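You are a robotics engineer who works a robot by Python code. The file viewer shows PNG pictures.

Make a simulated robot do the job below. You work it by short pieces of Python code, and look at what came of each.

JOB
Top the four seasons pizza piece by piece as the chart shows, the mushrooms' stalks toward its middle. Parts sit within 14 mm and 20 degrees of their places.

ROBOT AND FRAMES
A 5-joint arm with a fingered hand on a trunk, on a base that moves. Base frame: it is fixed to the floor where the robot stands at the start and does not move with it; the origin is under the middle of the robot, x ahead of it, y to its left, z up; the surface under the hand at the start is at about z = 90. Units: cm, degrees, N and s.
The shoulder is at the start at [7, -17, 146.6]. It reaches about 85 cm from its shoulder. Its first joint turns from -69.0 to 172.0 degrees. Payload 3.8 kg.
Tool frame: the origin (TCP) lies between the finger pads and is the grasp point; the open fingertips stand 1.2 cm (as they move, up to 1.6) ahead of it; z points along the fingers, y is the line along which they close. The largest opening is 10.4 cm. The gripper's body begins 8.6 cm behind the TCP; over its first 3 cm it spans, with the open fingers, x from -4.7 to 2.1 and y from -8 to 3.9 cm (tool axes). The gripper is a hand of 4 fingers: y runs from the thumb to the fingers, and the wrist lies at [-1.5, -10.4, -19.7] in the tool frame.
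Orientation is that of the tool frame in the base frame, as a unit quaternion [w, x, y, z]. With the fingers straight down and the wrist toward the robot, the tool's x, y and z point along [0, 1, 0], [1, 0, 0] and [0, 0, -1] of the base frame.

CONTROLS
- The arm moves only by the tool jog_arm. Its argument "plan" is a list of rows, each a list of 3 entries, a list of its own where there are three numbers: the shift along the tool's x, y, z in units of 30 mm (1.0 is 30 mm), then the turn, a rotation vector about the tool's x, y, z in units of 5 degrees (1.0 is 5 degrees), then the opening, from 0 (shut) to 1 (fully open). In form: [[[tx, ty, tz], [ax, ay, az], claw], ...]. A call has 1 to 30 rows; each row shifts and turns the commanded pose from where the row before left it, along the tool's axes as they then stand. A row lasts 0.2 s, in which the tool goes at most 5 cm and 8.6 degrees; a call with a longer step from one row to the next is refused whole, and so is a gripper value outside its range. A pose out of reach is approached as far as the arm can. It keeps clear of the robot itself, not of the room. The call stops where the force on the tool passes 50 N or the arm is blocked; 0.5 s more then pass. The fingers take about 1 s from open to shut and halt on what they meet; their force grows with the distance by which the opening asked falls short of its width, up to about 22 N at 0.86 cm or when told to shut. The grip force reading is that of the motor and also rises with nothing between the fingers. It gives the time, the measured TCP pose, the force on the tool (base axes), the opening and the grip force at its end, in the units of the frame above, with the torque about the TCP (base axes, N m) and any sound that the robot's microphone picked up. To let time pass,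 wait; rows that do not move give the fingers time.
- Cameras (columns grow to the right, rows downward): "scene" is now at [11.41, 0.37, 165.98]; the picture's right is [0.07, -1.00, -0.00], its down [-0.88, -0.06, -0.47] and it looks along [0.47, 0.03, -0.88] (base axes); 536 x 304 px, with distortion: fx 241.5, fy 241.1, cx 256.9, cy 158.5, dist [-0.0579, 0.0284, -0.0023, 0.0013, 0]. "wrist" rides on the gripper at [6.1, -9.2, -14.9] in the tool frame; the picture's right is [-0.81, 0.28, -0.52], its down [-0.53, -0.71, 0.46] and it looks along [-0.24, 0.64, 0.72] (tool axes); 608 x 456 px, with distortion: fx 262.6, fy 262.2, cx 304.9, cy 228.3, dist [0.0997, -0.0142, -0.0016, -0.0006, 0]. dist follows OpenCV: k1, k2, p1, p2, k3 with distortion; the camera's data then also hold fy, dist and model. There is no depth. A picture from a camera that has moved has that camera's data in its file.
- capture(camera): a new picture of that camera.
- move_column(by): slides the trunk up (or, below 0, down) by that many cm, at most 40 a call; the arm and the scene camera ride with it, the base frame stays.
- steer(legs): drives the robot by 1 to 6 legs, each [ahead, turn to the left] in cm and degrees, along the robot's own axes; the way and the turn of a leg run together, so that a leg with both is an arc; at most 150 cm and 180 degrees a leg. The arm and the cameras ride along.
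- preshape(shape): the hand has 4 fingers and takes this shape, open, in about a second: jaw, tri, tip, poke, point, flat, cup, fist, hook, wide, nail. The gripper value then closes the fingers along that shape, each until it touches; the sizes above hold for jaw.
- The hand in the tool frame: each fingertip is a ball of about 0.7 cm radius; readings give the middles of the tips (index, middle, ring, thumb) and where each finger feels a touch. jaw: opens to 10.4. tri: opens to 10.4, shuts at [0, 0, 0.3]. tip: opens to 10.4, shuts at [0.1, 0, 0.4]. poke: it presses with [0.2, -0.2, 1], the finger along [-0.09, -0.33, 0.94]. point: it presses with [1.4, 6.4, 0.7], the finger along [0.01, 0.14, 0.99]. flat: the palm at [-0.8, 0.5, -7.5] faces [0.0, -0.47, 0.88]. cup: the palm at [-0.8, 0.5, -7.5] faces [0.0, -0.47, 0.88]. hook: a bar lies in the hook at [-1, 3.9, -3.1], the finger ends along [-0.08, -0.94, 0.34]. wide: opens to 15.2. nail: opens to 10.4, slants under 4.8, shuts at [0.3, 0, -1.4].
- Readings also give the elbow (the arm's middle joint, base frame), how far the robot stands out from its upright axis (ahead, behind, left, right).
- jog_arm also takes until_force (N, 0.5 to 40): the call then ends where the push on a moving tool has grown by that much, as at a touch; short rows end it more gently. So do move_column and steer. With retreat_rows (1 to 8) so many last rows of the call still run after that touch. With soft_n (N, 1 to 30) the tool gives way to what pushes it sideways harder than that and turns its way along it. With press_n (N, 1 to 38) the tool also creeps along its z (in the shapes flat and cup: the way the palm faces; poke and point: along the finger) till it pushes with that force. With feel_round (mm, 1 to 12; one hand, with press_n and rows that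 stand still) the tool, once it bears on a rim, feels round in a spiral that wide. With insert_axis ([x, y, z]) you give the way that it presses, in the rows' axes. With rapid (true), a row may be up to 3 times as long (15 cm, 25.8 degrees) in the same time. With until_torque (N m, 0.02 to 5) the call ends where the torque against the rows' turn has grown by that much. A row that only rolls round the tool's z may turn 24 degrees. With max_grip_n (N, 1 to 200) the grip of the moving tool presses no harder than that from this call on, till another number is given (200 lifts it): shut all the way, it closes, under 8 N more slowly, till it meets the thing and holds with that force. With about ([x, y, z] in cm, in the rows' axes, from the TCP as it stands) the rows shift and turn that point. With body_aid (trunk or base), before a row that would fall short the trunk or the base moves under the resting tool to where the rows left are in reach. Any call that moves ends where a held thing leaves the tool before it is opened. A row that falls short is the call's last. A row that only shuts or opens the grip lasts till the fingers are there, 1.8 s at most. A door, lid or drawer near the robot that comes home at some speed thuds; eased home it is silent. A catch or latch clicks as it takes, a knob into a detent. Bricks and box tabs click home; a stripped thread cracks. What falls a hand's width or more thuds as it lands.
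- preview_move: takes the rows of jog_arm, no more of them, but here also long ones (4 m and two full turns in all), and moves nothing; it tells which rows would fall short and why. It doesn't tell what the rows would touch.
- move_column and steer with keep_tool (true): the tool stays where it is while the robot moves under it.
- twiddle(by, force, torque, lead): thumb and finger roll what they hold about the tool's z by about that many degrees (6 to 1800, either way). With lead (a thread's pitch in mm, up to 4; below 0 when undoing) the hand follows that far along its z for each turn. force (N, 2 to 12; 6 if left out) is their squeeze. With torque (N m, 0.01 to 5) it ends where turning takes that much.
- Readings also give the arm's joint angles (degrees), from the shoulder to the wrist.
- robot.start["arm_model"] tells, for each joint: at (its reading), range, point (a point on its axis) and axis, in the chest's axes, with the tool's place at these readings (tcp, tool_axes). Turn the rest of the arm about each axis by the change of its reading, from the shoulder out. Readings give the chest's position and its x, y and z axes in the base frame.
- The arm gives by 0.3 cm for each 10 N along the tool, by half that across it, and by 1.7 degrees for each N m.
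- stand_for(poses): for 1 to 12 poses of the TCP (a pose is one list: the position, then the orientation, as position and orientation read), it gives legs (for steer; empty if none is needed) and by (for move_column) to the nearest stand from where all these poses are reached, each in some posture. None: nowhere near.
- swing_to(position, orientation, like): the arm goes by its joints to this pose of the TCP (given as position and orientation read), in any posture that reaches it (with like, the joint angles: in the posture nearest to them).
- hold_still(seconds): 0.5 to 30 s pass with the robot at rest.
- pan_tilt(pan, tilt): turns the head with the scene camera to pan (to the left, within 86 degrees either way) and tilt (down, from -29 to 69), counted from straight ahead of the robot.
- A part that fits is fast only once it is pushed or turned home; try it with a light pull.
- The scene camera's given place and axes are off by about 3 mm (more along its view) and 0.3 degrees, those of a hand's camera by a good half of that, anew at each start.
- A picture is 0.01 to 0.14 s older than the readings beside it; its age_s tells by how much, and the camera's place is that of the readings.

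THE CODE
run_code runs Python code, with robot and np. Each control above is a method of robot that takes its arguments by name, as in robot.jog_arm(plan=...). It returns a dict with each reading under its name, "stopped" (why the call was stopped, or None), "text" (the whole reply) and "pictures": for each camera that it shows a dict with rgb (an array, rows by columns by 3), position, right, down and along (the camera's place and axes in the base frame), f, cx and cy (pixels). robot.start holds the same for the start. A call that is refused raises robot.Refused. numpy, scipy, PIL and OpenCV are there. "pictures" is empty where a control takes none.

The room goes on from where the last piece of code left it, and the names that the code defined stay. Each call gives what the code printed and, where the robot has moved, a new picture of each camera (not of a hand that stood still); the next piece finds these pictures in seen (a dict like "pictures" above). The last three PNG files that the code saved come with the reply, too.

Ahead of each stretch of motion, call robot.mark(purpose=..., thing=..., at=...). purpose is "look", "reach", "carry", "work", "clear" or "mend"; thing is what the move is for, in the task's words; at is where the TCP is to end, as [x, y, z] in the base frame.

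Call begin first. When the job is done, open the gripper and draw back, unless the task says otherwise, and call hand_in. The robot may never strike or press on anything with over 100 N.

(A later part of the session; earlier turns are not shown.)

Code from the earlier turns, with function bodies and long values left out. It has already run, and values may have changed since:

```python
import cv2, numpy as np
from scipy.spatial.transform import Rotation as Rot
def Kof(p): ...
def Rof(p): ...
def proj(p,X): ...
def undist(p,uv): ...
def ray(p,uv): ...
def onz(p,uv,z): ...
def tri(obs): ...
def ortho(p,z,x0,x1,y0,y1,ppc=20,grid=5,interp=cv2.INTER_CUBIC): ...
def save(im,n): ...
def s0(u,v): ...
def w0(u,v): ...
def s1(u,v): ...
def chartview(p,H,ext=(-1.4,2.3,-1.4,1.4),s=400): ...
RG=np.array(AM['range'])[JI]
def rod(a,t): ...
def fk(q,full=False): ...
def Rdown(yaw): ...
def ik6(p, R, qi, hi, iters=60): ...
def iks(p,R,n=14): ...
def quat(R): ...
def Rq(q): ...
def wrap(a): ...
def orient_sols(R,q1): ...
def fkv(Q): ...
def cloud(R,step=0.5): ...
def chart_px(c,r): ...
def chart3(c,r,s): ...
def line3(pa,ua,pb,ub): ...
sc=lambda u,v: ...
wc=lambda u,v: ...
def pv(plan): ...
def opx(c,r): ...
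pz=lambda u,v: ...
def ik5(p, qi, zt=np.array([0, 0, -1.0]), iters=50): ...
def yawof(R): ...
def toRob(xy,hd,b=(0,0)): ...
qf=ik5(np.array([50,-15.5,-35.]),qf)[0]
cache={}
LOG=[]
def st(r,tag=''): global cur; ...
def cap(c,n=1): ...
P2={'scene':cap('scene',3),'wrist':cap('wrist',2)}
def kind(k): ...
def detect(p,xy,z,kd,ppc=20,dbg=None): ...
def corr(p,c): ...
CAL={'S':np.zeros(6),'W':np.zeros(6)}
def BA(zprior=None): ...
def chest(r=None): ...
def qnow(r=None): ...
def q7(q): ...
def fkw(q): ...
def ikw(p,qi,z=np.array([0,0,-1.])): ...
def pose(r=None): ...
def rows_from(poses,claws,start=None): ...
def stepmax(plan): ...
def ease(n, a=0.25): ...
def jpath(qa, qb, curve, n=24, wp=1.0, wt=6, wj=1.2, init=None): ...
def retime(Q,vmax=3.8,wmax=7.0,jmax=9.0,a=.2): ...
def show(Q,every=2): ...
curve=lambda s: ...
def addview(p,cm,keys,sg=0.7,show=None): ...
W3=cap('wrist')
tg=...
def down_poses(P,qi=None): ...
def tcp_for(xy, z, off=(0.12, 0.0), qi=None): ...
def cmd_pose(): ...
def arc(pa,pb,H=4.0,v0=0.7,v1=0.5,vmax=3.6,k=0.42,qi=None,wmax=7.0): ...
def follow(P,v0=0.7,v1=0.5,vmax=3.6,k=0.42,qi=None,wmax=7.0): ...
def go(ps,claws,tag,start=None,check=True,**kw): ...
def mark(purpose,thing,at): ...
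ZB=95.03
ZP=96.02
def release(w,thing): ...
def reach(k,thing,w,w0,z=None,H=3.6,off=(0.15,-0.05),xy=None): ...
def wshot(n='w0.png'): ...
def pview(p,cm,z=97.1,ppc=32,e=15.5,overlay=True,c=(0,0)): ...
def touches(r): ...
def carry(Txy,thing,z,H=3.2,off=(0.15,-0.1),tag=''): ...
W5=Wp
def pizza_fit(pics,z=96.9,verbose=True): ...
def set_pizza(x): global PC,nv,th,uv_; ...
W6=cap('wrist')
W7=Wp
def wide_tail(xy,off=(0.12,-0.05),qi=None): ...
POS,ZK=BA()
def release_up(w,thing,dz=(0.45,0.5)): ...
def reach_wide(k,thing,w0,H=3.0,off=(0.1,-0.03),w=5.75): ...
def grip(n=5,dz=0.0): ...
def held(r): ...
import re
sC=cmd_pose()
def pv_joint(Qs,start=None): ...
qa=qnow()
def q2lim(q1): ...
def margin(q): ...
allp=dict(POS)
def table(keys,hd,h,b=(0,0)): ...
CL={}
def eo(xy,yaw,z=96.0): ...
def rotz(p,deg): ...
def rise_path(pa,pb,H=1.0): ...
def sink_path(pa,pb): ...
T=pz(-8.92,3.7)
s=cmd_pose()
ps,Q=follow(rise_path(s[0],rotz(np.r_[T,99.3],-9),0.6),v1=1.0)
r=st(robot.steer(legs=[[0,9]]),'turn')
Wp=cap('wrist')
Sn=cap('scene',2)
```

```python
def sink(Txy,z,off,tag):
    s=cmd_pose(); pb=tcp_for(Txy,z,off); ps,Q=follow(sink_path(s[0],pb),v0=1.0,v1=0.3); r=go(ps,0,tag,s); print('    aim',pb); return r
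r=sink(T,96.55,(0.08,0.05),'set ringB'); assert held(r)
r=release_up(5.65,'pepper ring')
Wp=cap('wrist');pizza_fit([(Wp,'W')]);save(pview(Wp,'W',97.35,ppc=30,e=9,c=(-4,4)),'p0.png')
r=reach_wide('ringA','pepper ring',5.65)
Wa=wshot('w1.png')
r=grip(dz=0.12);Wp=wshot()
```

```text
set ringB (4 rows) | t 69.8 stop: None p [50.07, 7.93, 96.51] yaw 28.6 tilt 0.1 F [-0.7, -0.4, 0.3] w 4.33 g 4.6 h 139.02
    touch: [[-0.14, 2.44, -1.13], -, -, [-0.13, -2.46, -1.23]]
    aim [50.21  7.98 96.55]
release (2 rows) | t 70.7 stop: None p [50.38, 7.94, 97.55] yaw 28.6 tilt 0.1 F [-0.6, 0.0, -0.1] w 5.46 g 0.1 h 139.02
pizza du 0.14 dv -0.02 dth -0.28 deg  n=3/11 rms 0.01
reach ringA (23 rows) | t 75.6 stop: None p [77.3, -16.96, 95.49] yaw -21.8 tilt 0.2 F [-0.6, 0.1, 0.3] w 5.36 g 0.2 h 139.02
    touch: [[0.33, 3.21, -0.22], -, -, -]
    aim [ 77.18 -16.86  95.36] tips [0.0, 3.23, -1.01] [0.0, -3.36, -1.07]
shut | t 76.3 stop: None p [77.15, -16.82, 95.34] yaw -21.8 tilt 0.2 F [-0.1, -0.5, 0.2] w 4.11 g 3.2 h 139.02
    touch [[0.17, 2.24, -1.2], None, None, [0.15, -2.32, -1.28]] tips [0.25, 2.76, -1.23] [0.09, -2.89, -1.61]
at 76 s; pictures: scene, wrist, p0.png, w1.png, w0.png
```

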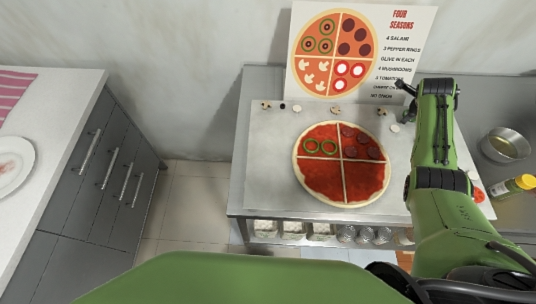

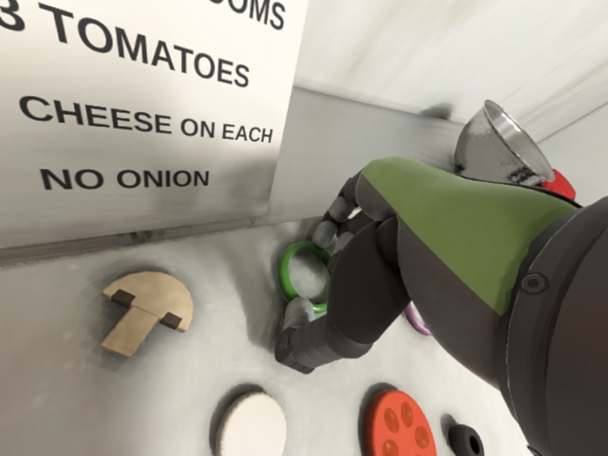

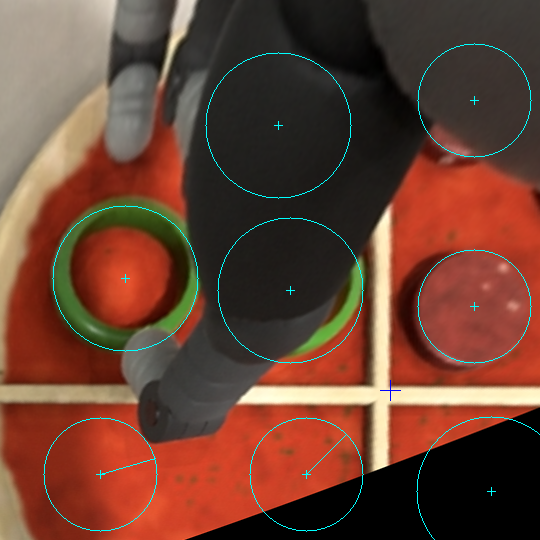

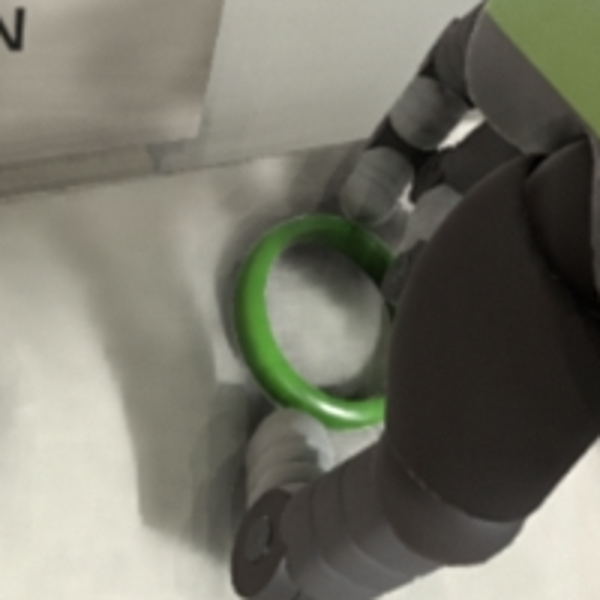

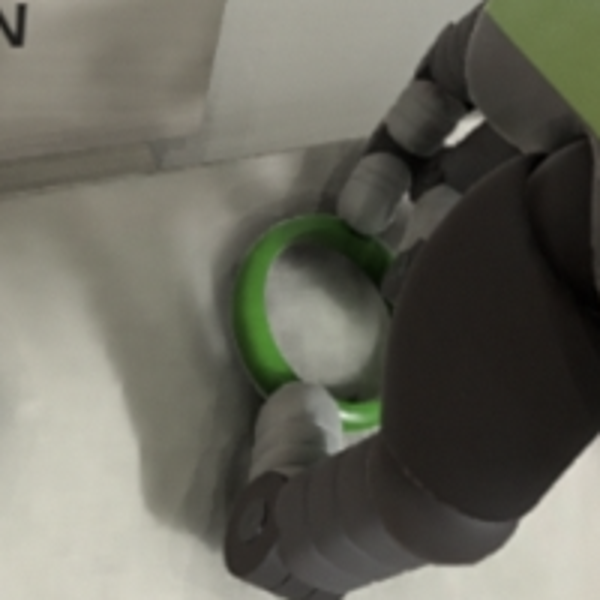

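```python
mark('mend','pepper ring',np.r_[POS['ringA'],95.1])
s=cmd_pose();print(s[0])
ps,Q=down_poses([tcp_for(POS['ringA'],z,(0.1,0.0)) for z in (95.4,95.4,95.25,95.12)])
r=go(ps,5.05/10.4,'lower',s);print(r['fingertips'])
Wa=wshot('w1.png')
```

```text
[ 77.22 -16.83  95.3 ]
lower (4 rows) | t 77.7 stop: None p [77.23, -16.87, 95.06] yaw -21.5 tilt 0.3 F [-0.4, 0.3, 3.8] w 5.03 g 0.1 h 138.92
    touch: [[0.38, 2.98, -0.37], -, -, [-0.31, -2.82, -0.31]]
[[0.03, 3.31, -1.23], [-0.86, -0.4, -4.68], [-2.5, -0.74, -5.45], [0.11, -3.31, -1.29]]
at 78 s; pictures: scene, wrist, w1.png
```

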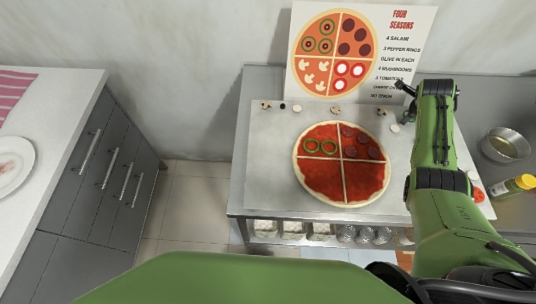

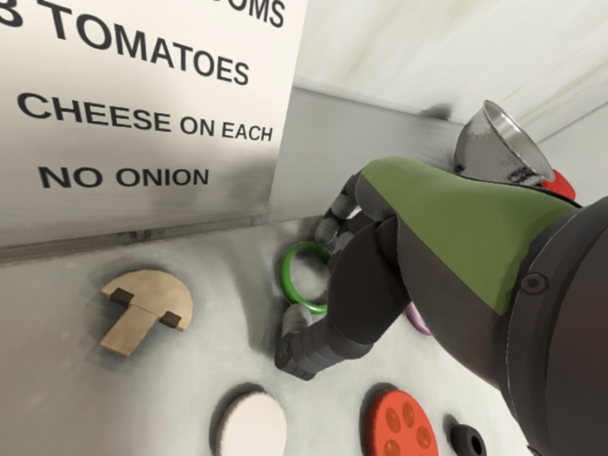

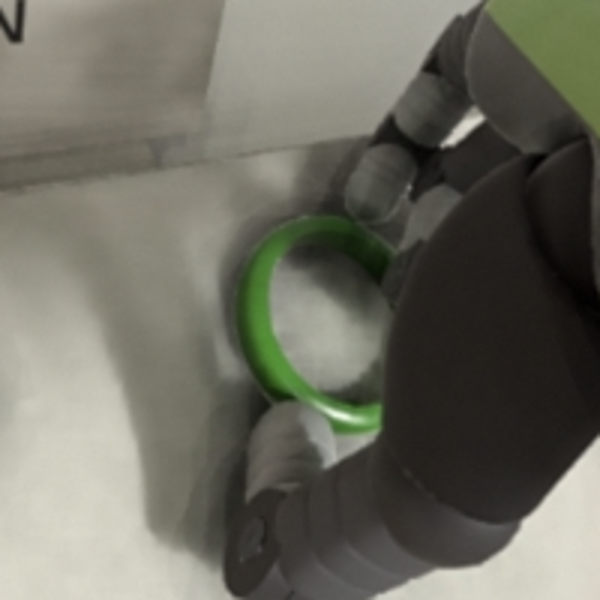

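```python
r=grip(dz=0.05);Wp=wshot()
Sn=cap('scene',2);pizza_fit([(Sn,'S')]);save(pview(Sn,'S',97.35,ppc=24),'p0.png')
```

```text
shut | t 78.4 stop: None p [77.26, -16.8, 94.97] yaw -21.5 tilt 0.2 F [-0.7, 0.0, 1.6] w 4.27 g 5.1 h 138.91
    touch [[0.12, 2.42, -1.02], None, None, [0.11, -2.22, -1.52]] tips [0.06, 2.91, -1.46] [0.21, -2.86, -1.46]
pizza du 0.00 dv -0.03 dth -0.08 deg  n=33/32 rms 0.04
at 78 s; pictures: scene, wrist, w0.png, p0.png
```

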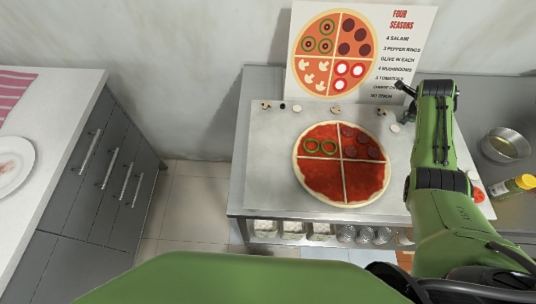

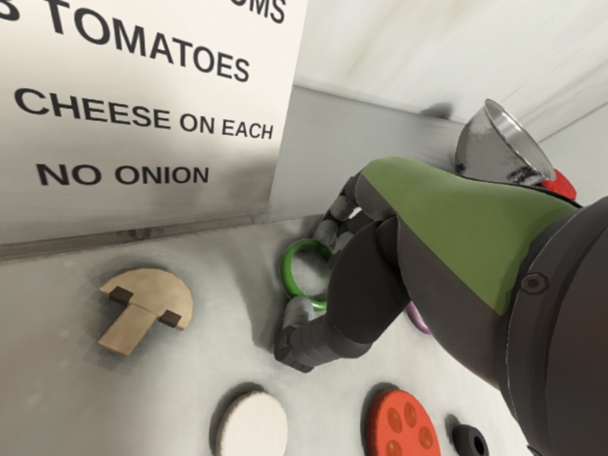

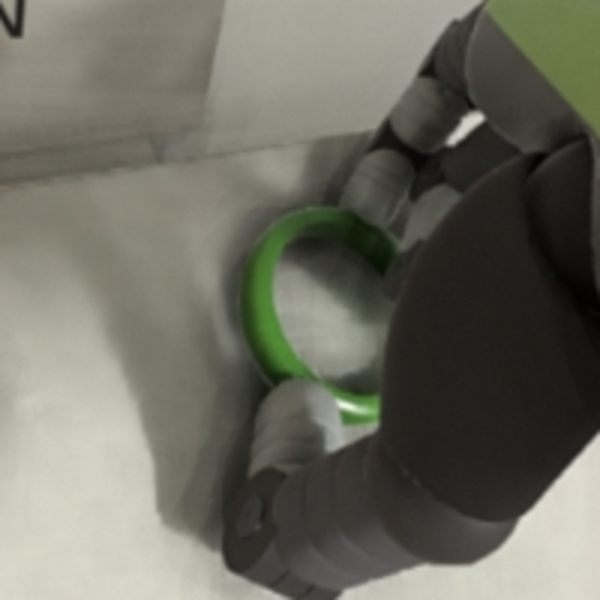

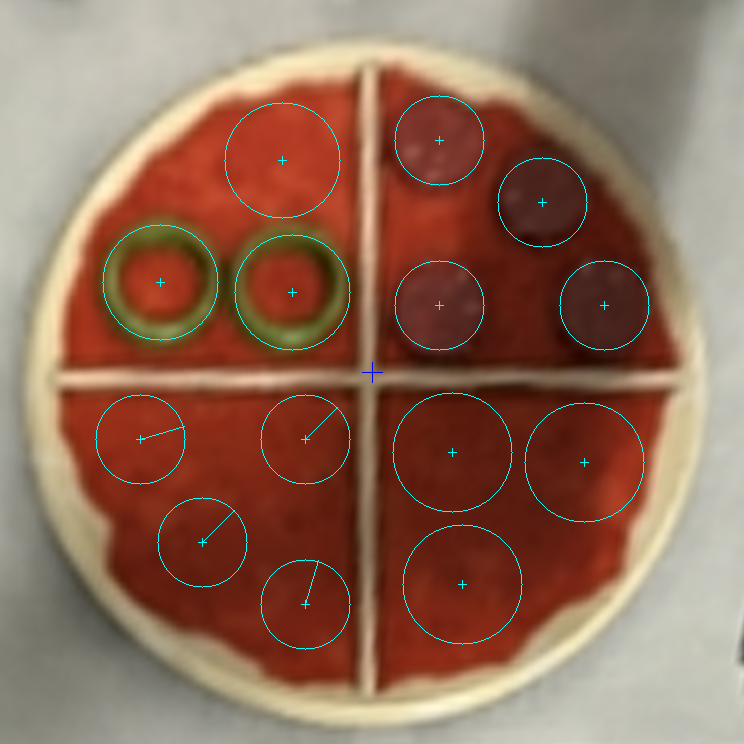

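```python
def gen_poses(P,Z,qi=None):
    q=qnow() if qi is None else qi; out=[];Q=[]
    for p,z in zip(P,Z):
        z=z/np.linalg.norm(z); q,e,sv=ikw(p,q,z); assert e<0.05,('no ik',p,e,q)
        out.append(fkw(q));Q.append(q)
    return out,np.array(Q)
def followZ(P,Z,v0=0.7,v1=0.5,vmax=3.6,k=0.42,qi=None,wmax=7.0):
    ps,Q=gen_poses(P,Z,qi); Rs=np.array([R for p,R in ps])
    dw=np.degrees(Rot.from_matrix(np.einsum('nji,njk->nik',Rs[:-1],Rs[1:])).magnitude())
    ds=np.linalg.norm(np.diff(P,axis=0),axis=1);S=np.r_[0,np.cumsum(ds)];Sm=(S[1:]+S[:-1])/2
    v=np.minimum(vmax,np.minimum(np.sqrt(v0**2*.6+k*Sm*1.6),np.sqrt(v1**2*.5+k*(S[-1]-Sm)*1.6)))
    dt=np.maximum.reduce([ds/v,dw/wmax,np.abs(np.diff(Q,axis=0)).max(1)/10]);T=np.r_[0,np.cumsum(dt)]
    n=max(1,int(np.ceil(T[-1])));tt=np.arange(1,n+1)*T[-1]/n
    f=lambda A:np.stack([np.interp(tt,T,A[:,i]) for i in range(3)],1)
    return gen_poses(f(P),f(Z),qi)
DN=np.array([0,0,-1.])
def arcZ(pa,za,pb,zb,H=3.5,ta=(0.15,0.85),**kw):
    t=np.linspace(0,1,61);u=t**3*(10-15*t+6*t*t)
    P=pa+(pb-pa)*u[:,None]; P[:,2]=pa[2]+(pb[2]-pa[2])*t+H*(1-np.abs(2*t-1)**2.4)
    w=np.clip((t-ta[0])/(ta[1]-ta[0]),0,1);w=w*w*(3-2*w)
    return followZ(P,za+(zb-za)*w[:,None],**kw)
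def pitched(xy,zc,pitch,pt,qi=None):
    # pose with tool point pt at (xy,zc), index side lowered by pitch degrees
    q=ikw(np.r_[xy,zc],qnow() if qi is None else qi)[0]; p=np.r_[xy,zc]
    for i in range(4):
        R=fkw(q)[1]; y=R[:,1].copy(); y[2]=0;y/=np.linalg.norm(y); z=DN*np.cos(np.radians(pitch))-y*np.sin(np.radians(pitch))
        q=ikw(p,q,z)[0]; p=np.r_[xy,zc]-fkw(q)[1]@np.array(pt)
    return p,z,q
def carryP(Txy,thing,zc,pitch,pt,H=3.4,tag=''):
    s=cmd_pose(); qi=ikw(np.r_[Txy,zc],qf)[0]; pb,zb,q=pitched(Txy,zc,pitch,pt,qi); mark('carry',thing,pb)
    ps,Q=arcZ(s[0],DN,pb,zb,H,ta=(.4,.9),v1=0.3); r=go(ps,0,'carry '+tag,s); print('    aim',pb); return r
def release_upZ(w,thing,dz=(0.4,0.55)):
    s=cmd_pose(); P=[s[0]+[0,0,z] for z in np.cumsum(dz)]; mark('clear',thing,P[-1])
    ps,Q=gen_poses(P,[s[1][:,2]]*len(P)); return go(ps,w/10.4,'release',s)
r=carryP(pz(-3.75,8.9),'pepper ring',96.62+0.6,10,(0.12,0.05,-0.6),tag='ringA'); assert held(r)
Wp=wshot('w1.png')
r=release_upZ(5.1,'pepper ring')
Wp=wshot();save(pview(Wp,'W',97.35,ppc=30,e=9,c=(-4,4)),'p0.png')
```

```text
carry ringA (18 rows) | t 82.4 stop: None p [57.05, 5.38, 96.65] yaw 15.8 tilt 10.0 F [-0.5, 0.4, 0.1] w 4.21 g 5.0 h 138.91
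    touch: [[0.22, 2.36, -1.38], -, -, [0.12, -2.17, -1.5]]
    aim [56.96  5.31 96.64]
release (2 rows) | t 83.2 stop: None p [56.97, 5.32, 97.44] yaw 16.2 tilt 10.0 F [0.0, 0.2, 0.2] w 5.05 g 0.1 h 138.91
at 83 s; pictures: scene, wrist, w1.png, w0.png, p0.png
```

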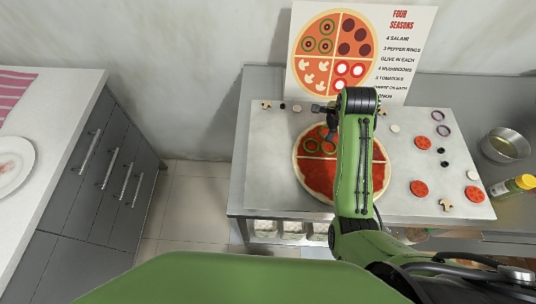

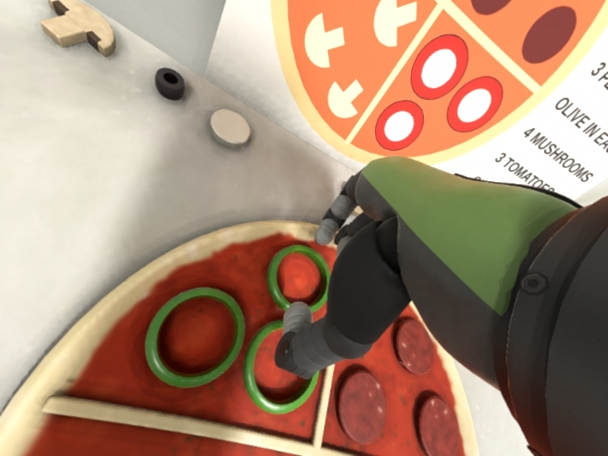

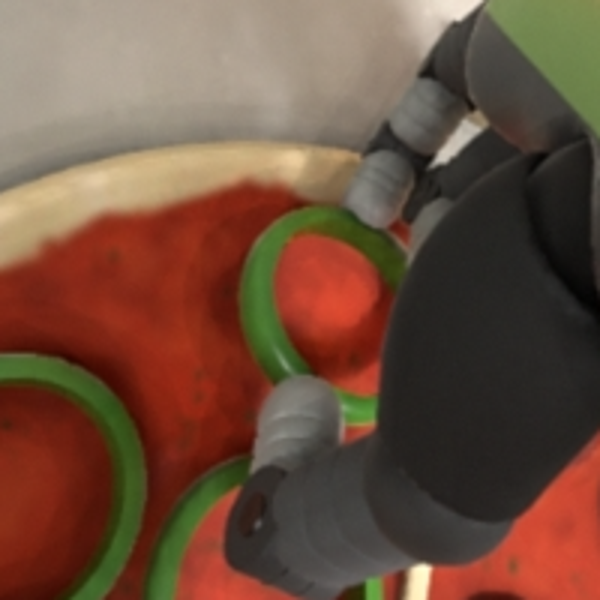

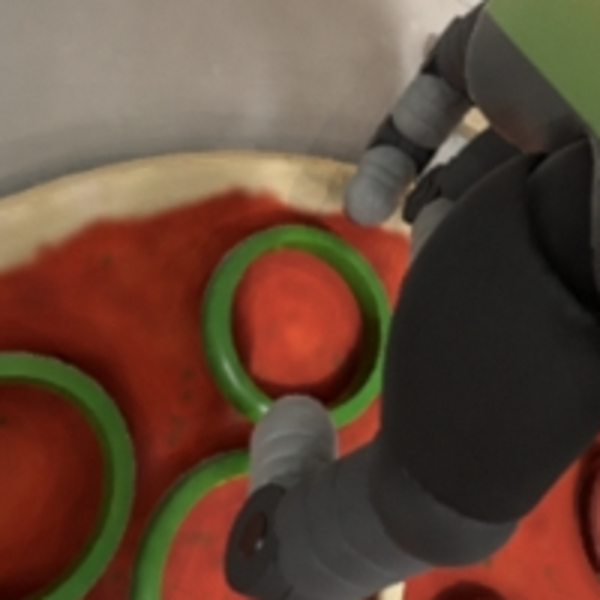

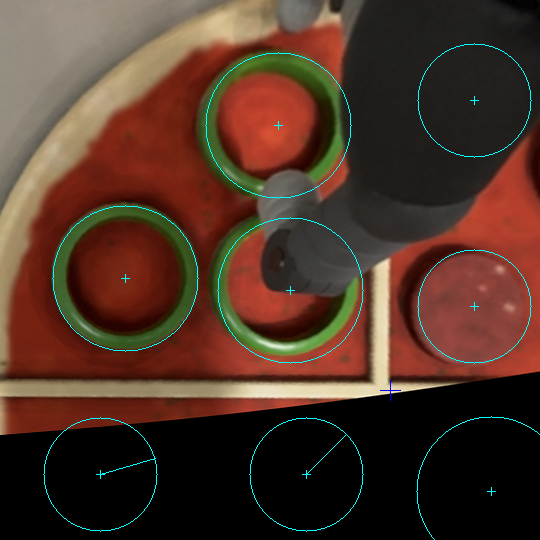

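```python
def reach(k,thing,w,w0,z=None,H=3.2,off=(0.18,-0.05),xy=None):
    s=cmd_pose(); xy=POS[k] if xy is None else xy; z=ZB if z is None else z
    qi=ikw(np.r_[xy,z],qf)[0]; pb=tcp_for(xy,z,off,qi); mark('reach',thing,pb)
    ps,Q=arcZ(s[0],s[1][:,2],pb,DN,H,ta=(.15,.7),v1=0.35); n=len(ps)
    cl=np.interp(np.arange(n),[1,max(3,n*.4)],[w0/10.4,w/10.4])
    r=go(ps,cl,'reach '+k,s); print('    aim',pb,'tips',r['fingertips'][0],r['fingertips'][3]); return r
def grip_free(n=5):
    r=st(robot.jog_arm(plan=[[[0,0,0],[0,0,0],0]],max_grip_n=n),'shut'); print('    touch',r.get('touch'),'tips',r['fingertips'][0],r['fingertips'][3]); return r
r=reach('olA','olive',3.2,5.1,z=ZB+0.22,H=3.0)
Wa=wshot('w1.png')
```

```text
reach olA (14 rows) | t 86.3 stop: None p [60.98, 21.85, 95.12] yaw 40.5 tilt 0.1 F [-0.1, -0.4, 0.1] w 3.2 g 0.0 h 138.91
    aim [60.79 21.89 95.25] tips [0.23, 2.33, -1.39] [0.12, -2.46, -1.47]
at 86 s; pictures: scene, wrist, w1.png
```

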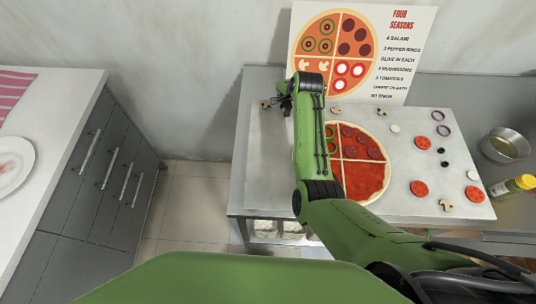

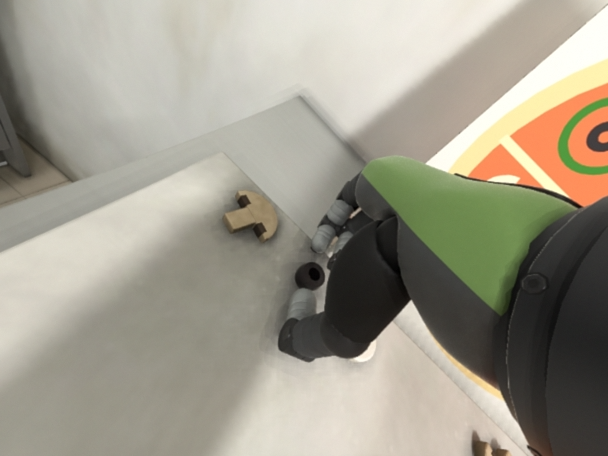

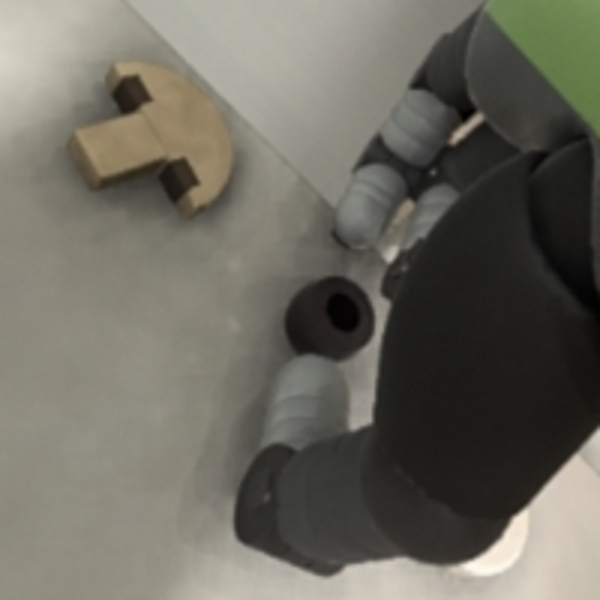

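```python
W10=Wa
r=grip_free(); Wp=wshot('w1.png'); assert held(r)
zg=r['position'][2]
```

```text
shut | t 88.0 stop: None p [60.97, 21.83, 95.17] yaw 40.5 tilt 0.0 F [0.9, -0.2, 0.7] w 1.3 g 4.8 h 138.91
    touch [[0.08, 0.82, -0.88], None, None, [0.25, -1.02, -1.34]] tips [0.31, 1.23, -1.29] [0.26, -1.61, -1.52]
at 88 s; pictures: scene, wrist, w1.png
```

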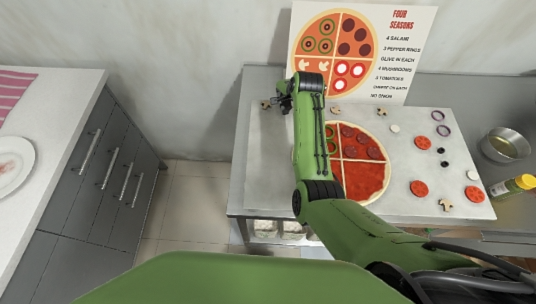

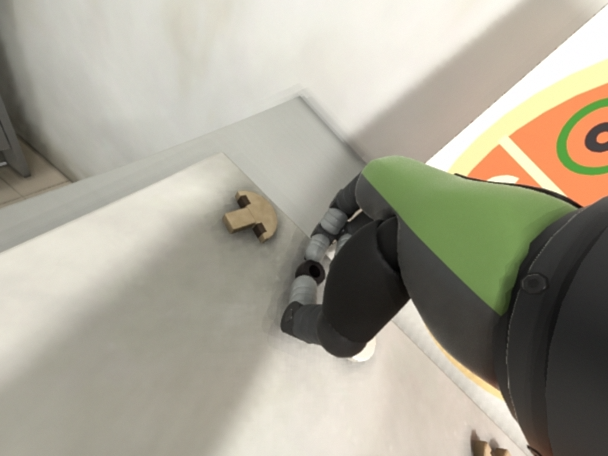

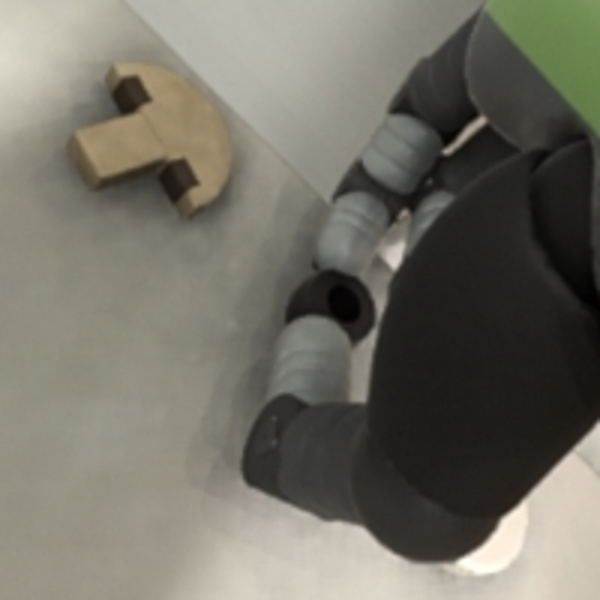

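```python
RING={0:(-3.5,3.58),1:(-3.88,8.85),2:(-8.86,3.76)}
r=carry(pz(*RING[2]),'olive',ZP+0.58,H=3.0,off=(0.17,-0.1),tag='olA'); assert held(r)
Wp=wshot('w1.png')
r=release_upZ(2.2,'olive',dz=(0.15,0.6))
Wp=wshot();save(pview(Wp,'W',97.35,ppc=30,e=9,c=(-4,4)),'p0.png')
```

```text
carry olA (14 rows) | t 91.2 stop: None p [50.29, 7.97, 96.68] yaw 28.5 tilt 0.1 F [0.6, -0.3, 1.8] w 1.24 g 5.0 h 138.92
    touch: [[0.23, 1.13, -0.87], -, -, [0.15, -1.11, -1.34]]
    aim [50.47  7.95 96.6 ]
release (2 rows) | t 92.1 stop: None p [50.53, 7.95, 97.32] yaw 28.5 tilt 0.1 F [-0.1, -0.1, -0.2] w 2.13 g 0.0 h 138.91
at 92 s; pictures: scene, wrist, w1.png, w0.png, p0.png
```

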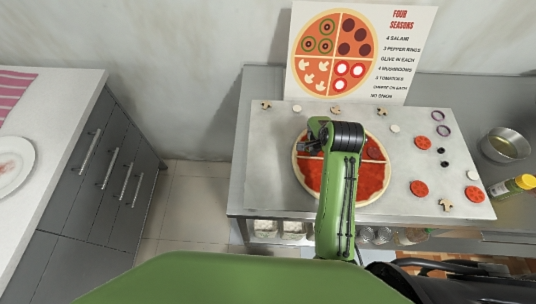

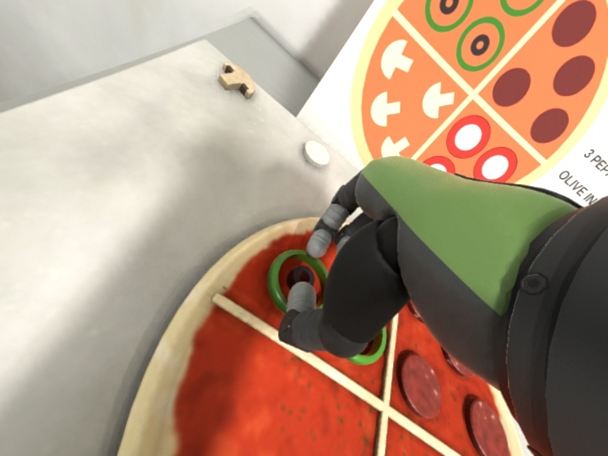

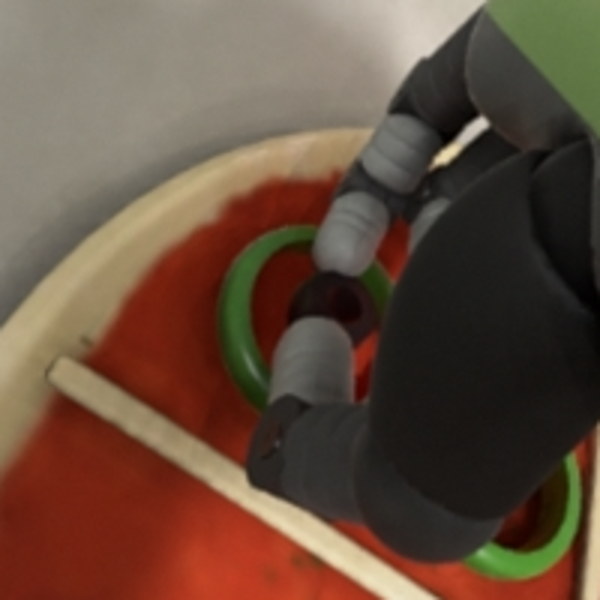

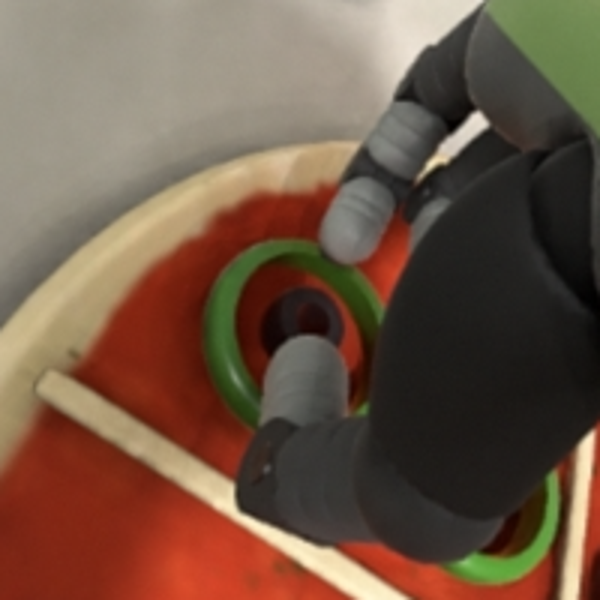

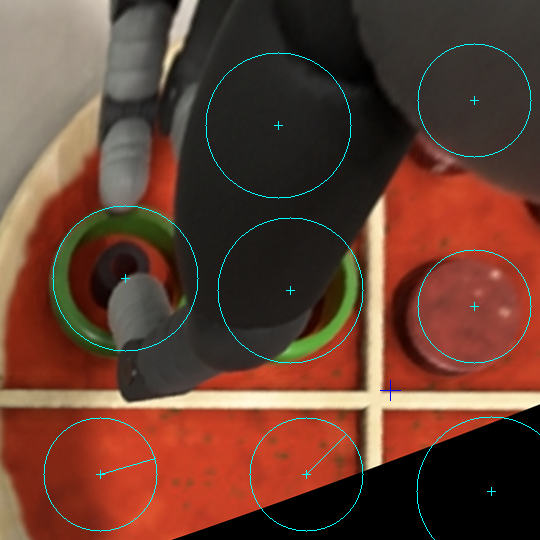

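```python
def recheck(keys,p=None,cm='S'):
    p=p or cap('scene',2); pc=corr(p,CAL[cm]); dbg=[];out={}
    for k in keys:
        d=detect(pc,POS[k],ZK[kind(k)],kind(k),dbg=dbg)
        if d is not None: out[k]=d[0][:2]; print(k,(d[0][:2]-POS[k]).round(2),'r%.2f'%d[1],end='; ')
    print(); return out
_=recheck(['olB','olC','tomA','tomB','tomC','chA','chB','chC','on1','on2','M1','M3','M4'])
r=reach('olB','olive',3.2,2.2,z=ZB+0.25,H=3.0)
Wa=wshot('w1.png');Sn=cap('scene',2);pizza_fit([(Sn,'S')]);save(pview(Sn,'S',97.35,ppc=24),'p0.png')
```

```text
olB [-0.05  0.01] r1.15; olC [-0.09 -0.01] r1.15; tomA [-0.06 -0.01] r2.47; tomB [-0.03 -0.01] r2.47; tomC [-0.07  0.01] r2.44; chA [-0.03  0.01] r1.41; chB [-0.12 -0.04] r1.42; chC [ 0.02 -0.01] r1.42; on1 [-0.2  -0.12] r1.73; on2 [-0.22 -0.04] r1.74; M1 [-0.07  0.  ] r1.77; M3 [-0.02 -0.04] r1.77; M4 [-0.09  0.04] r1.76; 
reach olB (21 rows) | t 96.8 stop: None p [67.67, -27.81, 95.18] yaw -53.8 tilt 0.3 F [-0.5, -0.1, 0.1] w 3.14 g 0.0 h 138.91
    aim [ 67.76 -27.85  95.28] tips [0.29, 2.38, -1.35] [0.21, -2.38, -1.49]
pizza du 0.02 dv -0.04 dth -0.09 deg  n=28/31 rms 0.03
at 97 s; pictures: scene, wrist, w1.png, p0.png
```

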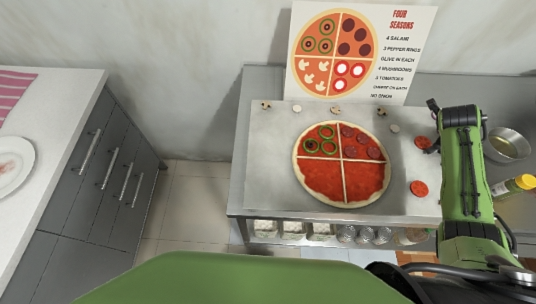

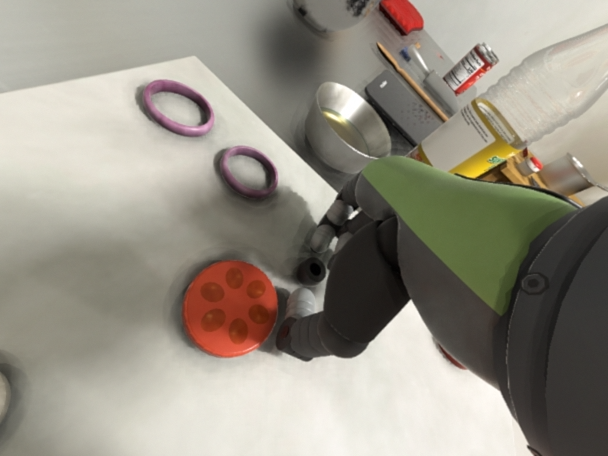

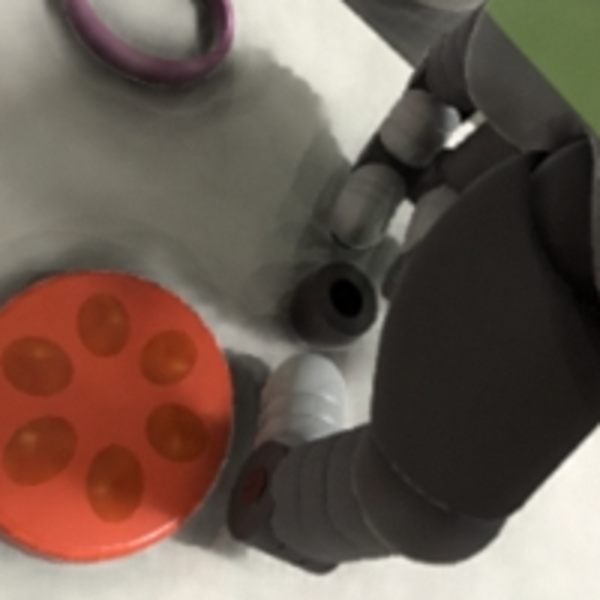

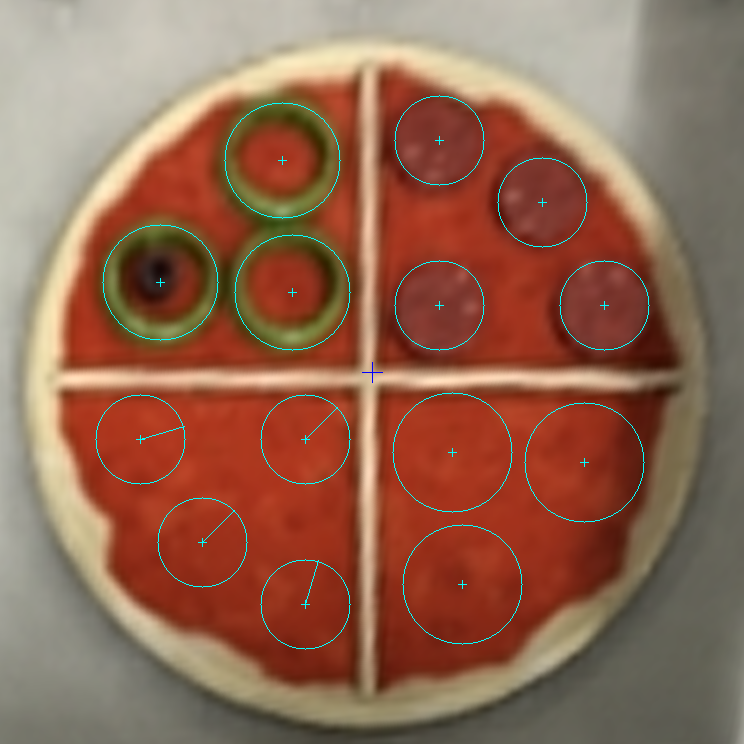

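```python
r=grip_free(); assert held(r)
r=carry(pz(-3.8,8.85),'olive',ZP+0.6,H=3.2,off=(0.22,-0.03),tag='olB'); assert held(r)
r=release_upZ(2.2,'olive',dz=(0.15,0.6))
Wp=wshot()
r=reach('olC','olive',3.2,2.2,z=ZB+0.25,H=3.0)
Wa=wshot('w1.png');Sn=cap('scene',2);pizza_fit([(Sn,'S')]);save(pview(Sn,'S',97.35,ppc=24),'p0.png')
```

```text
shut | t 98.1 stop: None p [67.68, -27.85, 95.17] yaw -53.8 tilt 0.2 F [-0.2, 0.7, -0.4] w 1.37 g 4.8 h 138.91
    touch [[0.02, 0.85, -1.05], None, None, [0.22, -0.99, -1.27]] tips [0.26, 1.3, -1.26] [0.23, -1.65, -1.47]
carry olB (20 rows) | t 102.6 stop: None p [56.94, 5.39, 96.54] yaw 18.2 tilt 0.3 F [-0.8, 0.5, 0.8] w 1.2 g 5.3 h 138.91
    touch: [[0.09, 0.83, -0.9], -, -, [-0.06, -1.09, -1.24]]
    aim [57.1   5.29 96.62]
release (2 rows) | t 103.5 stop: None p [57.19, 5.28, 97.28] yaw 18.1 tilt 0.1 F [0.9, 0.7, -0.4] w 2.14 g 0.0 h 138.91
reach olC (20 rows) | t 108.0 stop: None p [63.28, -29.57, 95.13] yaw -68.2 tilt 0.3 F [-0.6, -1.3, -0.6] w 3.18 g 0.0 h 138.91
    aim [ 63.42 -29.46  95.28] tips [0.16, 2.3, -1.39] [0.16, -2.38, -1.49]
pizza du 0.02 dv -0.05 dth -0.08 deg  n=28/31 rms 0.03
at 108 s; pictures: scene, wrist, w0.png, w1.png, p0.png
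```

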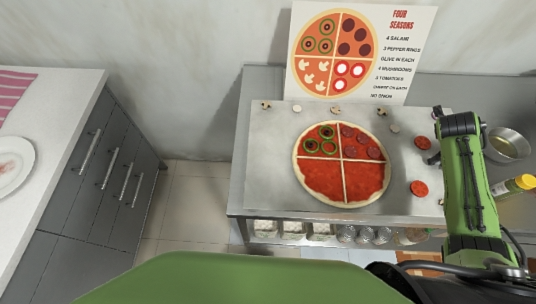

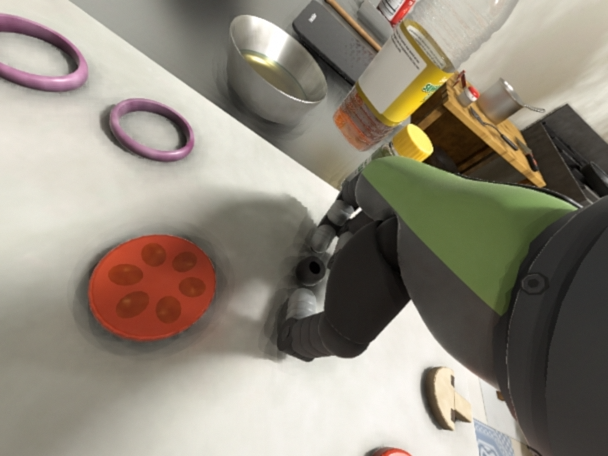

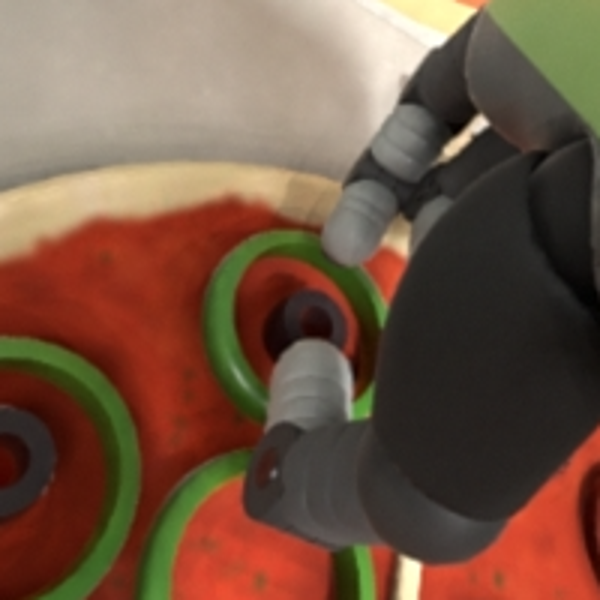

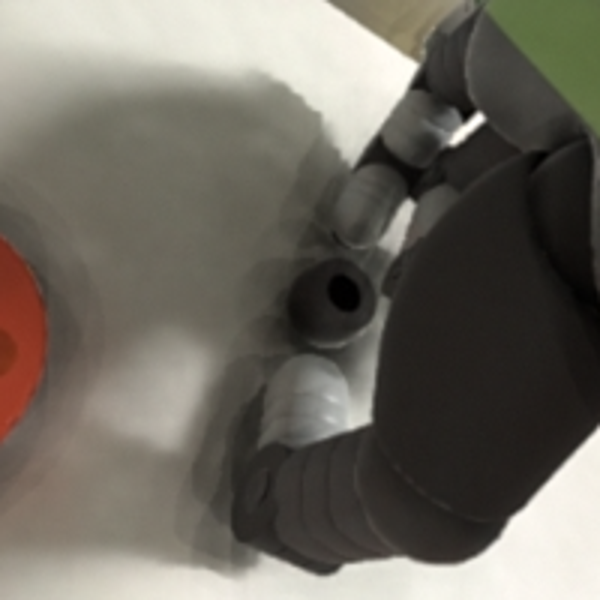

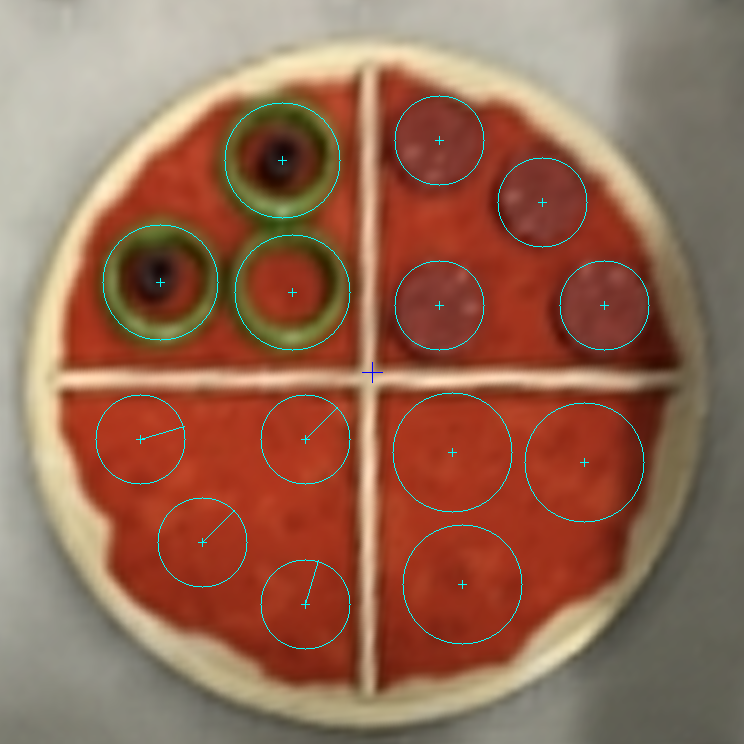

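```python
W11=Wa
r=grip_free(); assert held(r)
r=carry(pz(-3.42,3.45),'olive',ZP+0.6,H=3.2,off=(0.15,-0.08),tag='olC'); assert held(r)
r=release_upZ(2.2,'olive',dz=(0.15,0.6))
W12=wshot()
print([ (t,list(x['pictures'].keys())) for t,x in LOG[-4:]])
def mview(p,k,z=96.65,e=3.2,ppc=50):
    xy=POS[k]; return ortho(corr(p,CAL['W']),z,xy[0]-e,xy[0]+e,xy[1]-e,xy[1]+e,ppc,1)
allW=[(t,x['pictures']['wrist']) for t,x in LOG if 'wrist' in x['pictures']]
print(len(allW))
def best(k,n=4):
    sc=[]
    for t,p in allW+[('W3',W3),('W10',W10),('W7',W7),('W6',W6),('W11',W11)]:
        uv=proj(p,np.r_[POS[k],96.6])[0]
        if 50<uv[1]<410 and (45<uv[0]<265 or (uv[1]>385 and uv[0]<420 and uv[0]>45)): sc.append((np.linalg.norm(p['position']-np.r_[POS[k],96.6]),t,p))
    sc.sort(key=lambda a:a[0]); return sc
for k in('M1','M2','M3','M4'): print(k,[(round(d),t) for d,t,p in best(k)[:8]])
```

```text
shut | t 109.5 stop: None p [63.3, -29.56, 95.13] yaw -68.2 tilt 0.3 F [-0.9, -0.3, -0.2] w 1.26 g 4.6 h 138.91
    touch [[0.2, 0.86, -1.18], None, None, [0.14, -1.03, -1.24]] tips [0.23, 1.35, -1.32] [0.35, -1.55, -1.48]
carry olC (20 rows) | t 113.9 stop: None p [52.55, 3.01, 96.86] yaw 17.2 tilt 0.5 F [-0.3, -0.5, -0.5] w 1.23 g 5.6 h 138.91
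    touch: [[0.16, 0.79, -1.16], -, -, [0.24, -0.95, -1.4]]
    aim [52.35  2.83 96.62]
release (2 rows) | t 114.8 stop: None p [52.35, 2.65, 97.46] yaw 17.2 tilt 0.4 F [-0.1, 0.6, -0.1] w 2.14 g 0.0 h 138.91
[('reach olC (20 rows)', []), ('shut', []), ('carry olC (20 rows)', []), ('release (2 rows)', [])]
0
M1 [(17, 'W10'), (20, 'W7')]
M2 []
M3 [(30, 'W3')]
M4 []
at 115 s; pictures: scene, wrist, w0.png
```

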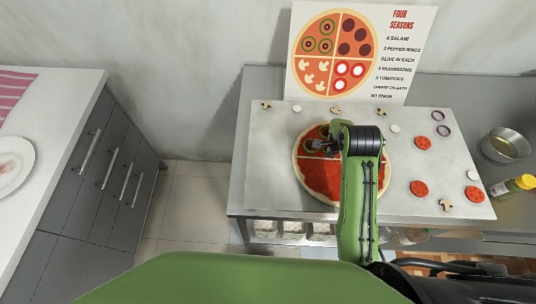

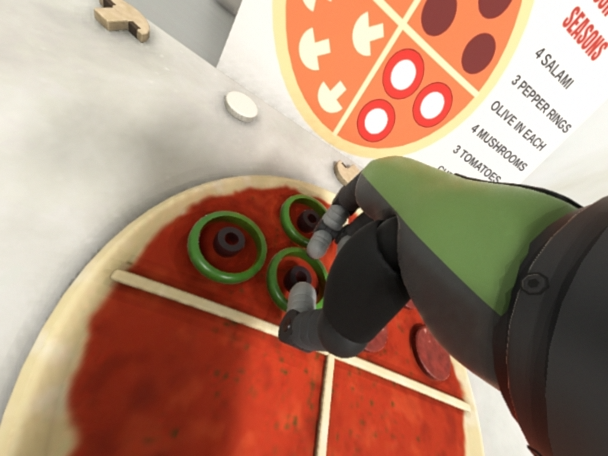

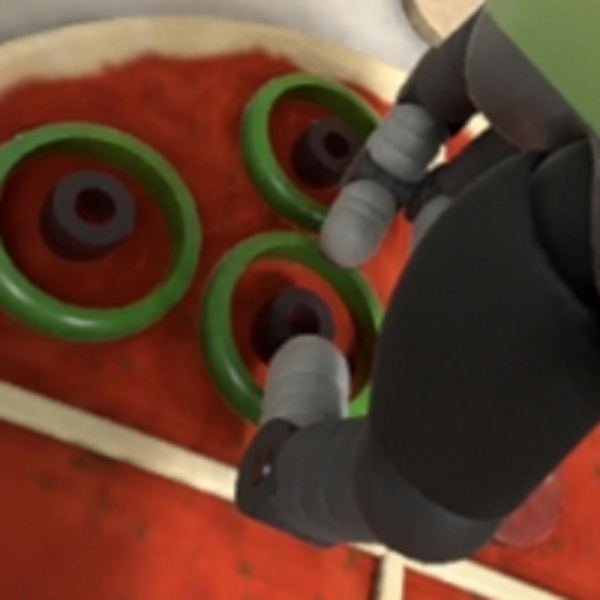

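```python
rows=[[mview(W10,'M1'),mview(W7,'M1'),mview(W5,'M2'),mview(W6,'M2')],[mview(W3,'M3'),mview(P2['wrist'],'M3'),mview(W3,'M4'),mview(W11,'M4')]]
save(np.vstack([np.hstack([cv2.resize(i,(380,380)) for i in r_]) for r_ in rows]),'m0.png')
print({k:POS[k] for k in('M1','M2','M3','M4')})
```

```text
{'M1': array([58.72, 27.09]), 'M2': array([67.42,  5.91]), 'M3': array([74.43, -7.91]), 'M4': array([ 50.85, -31.55])}
at 115 s; pictures: m0.png
```

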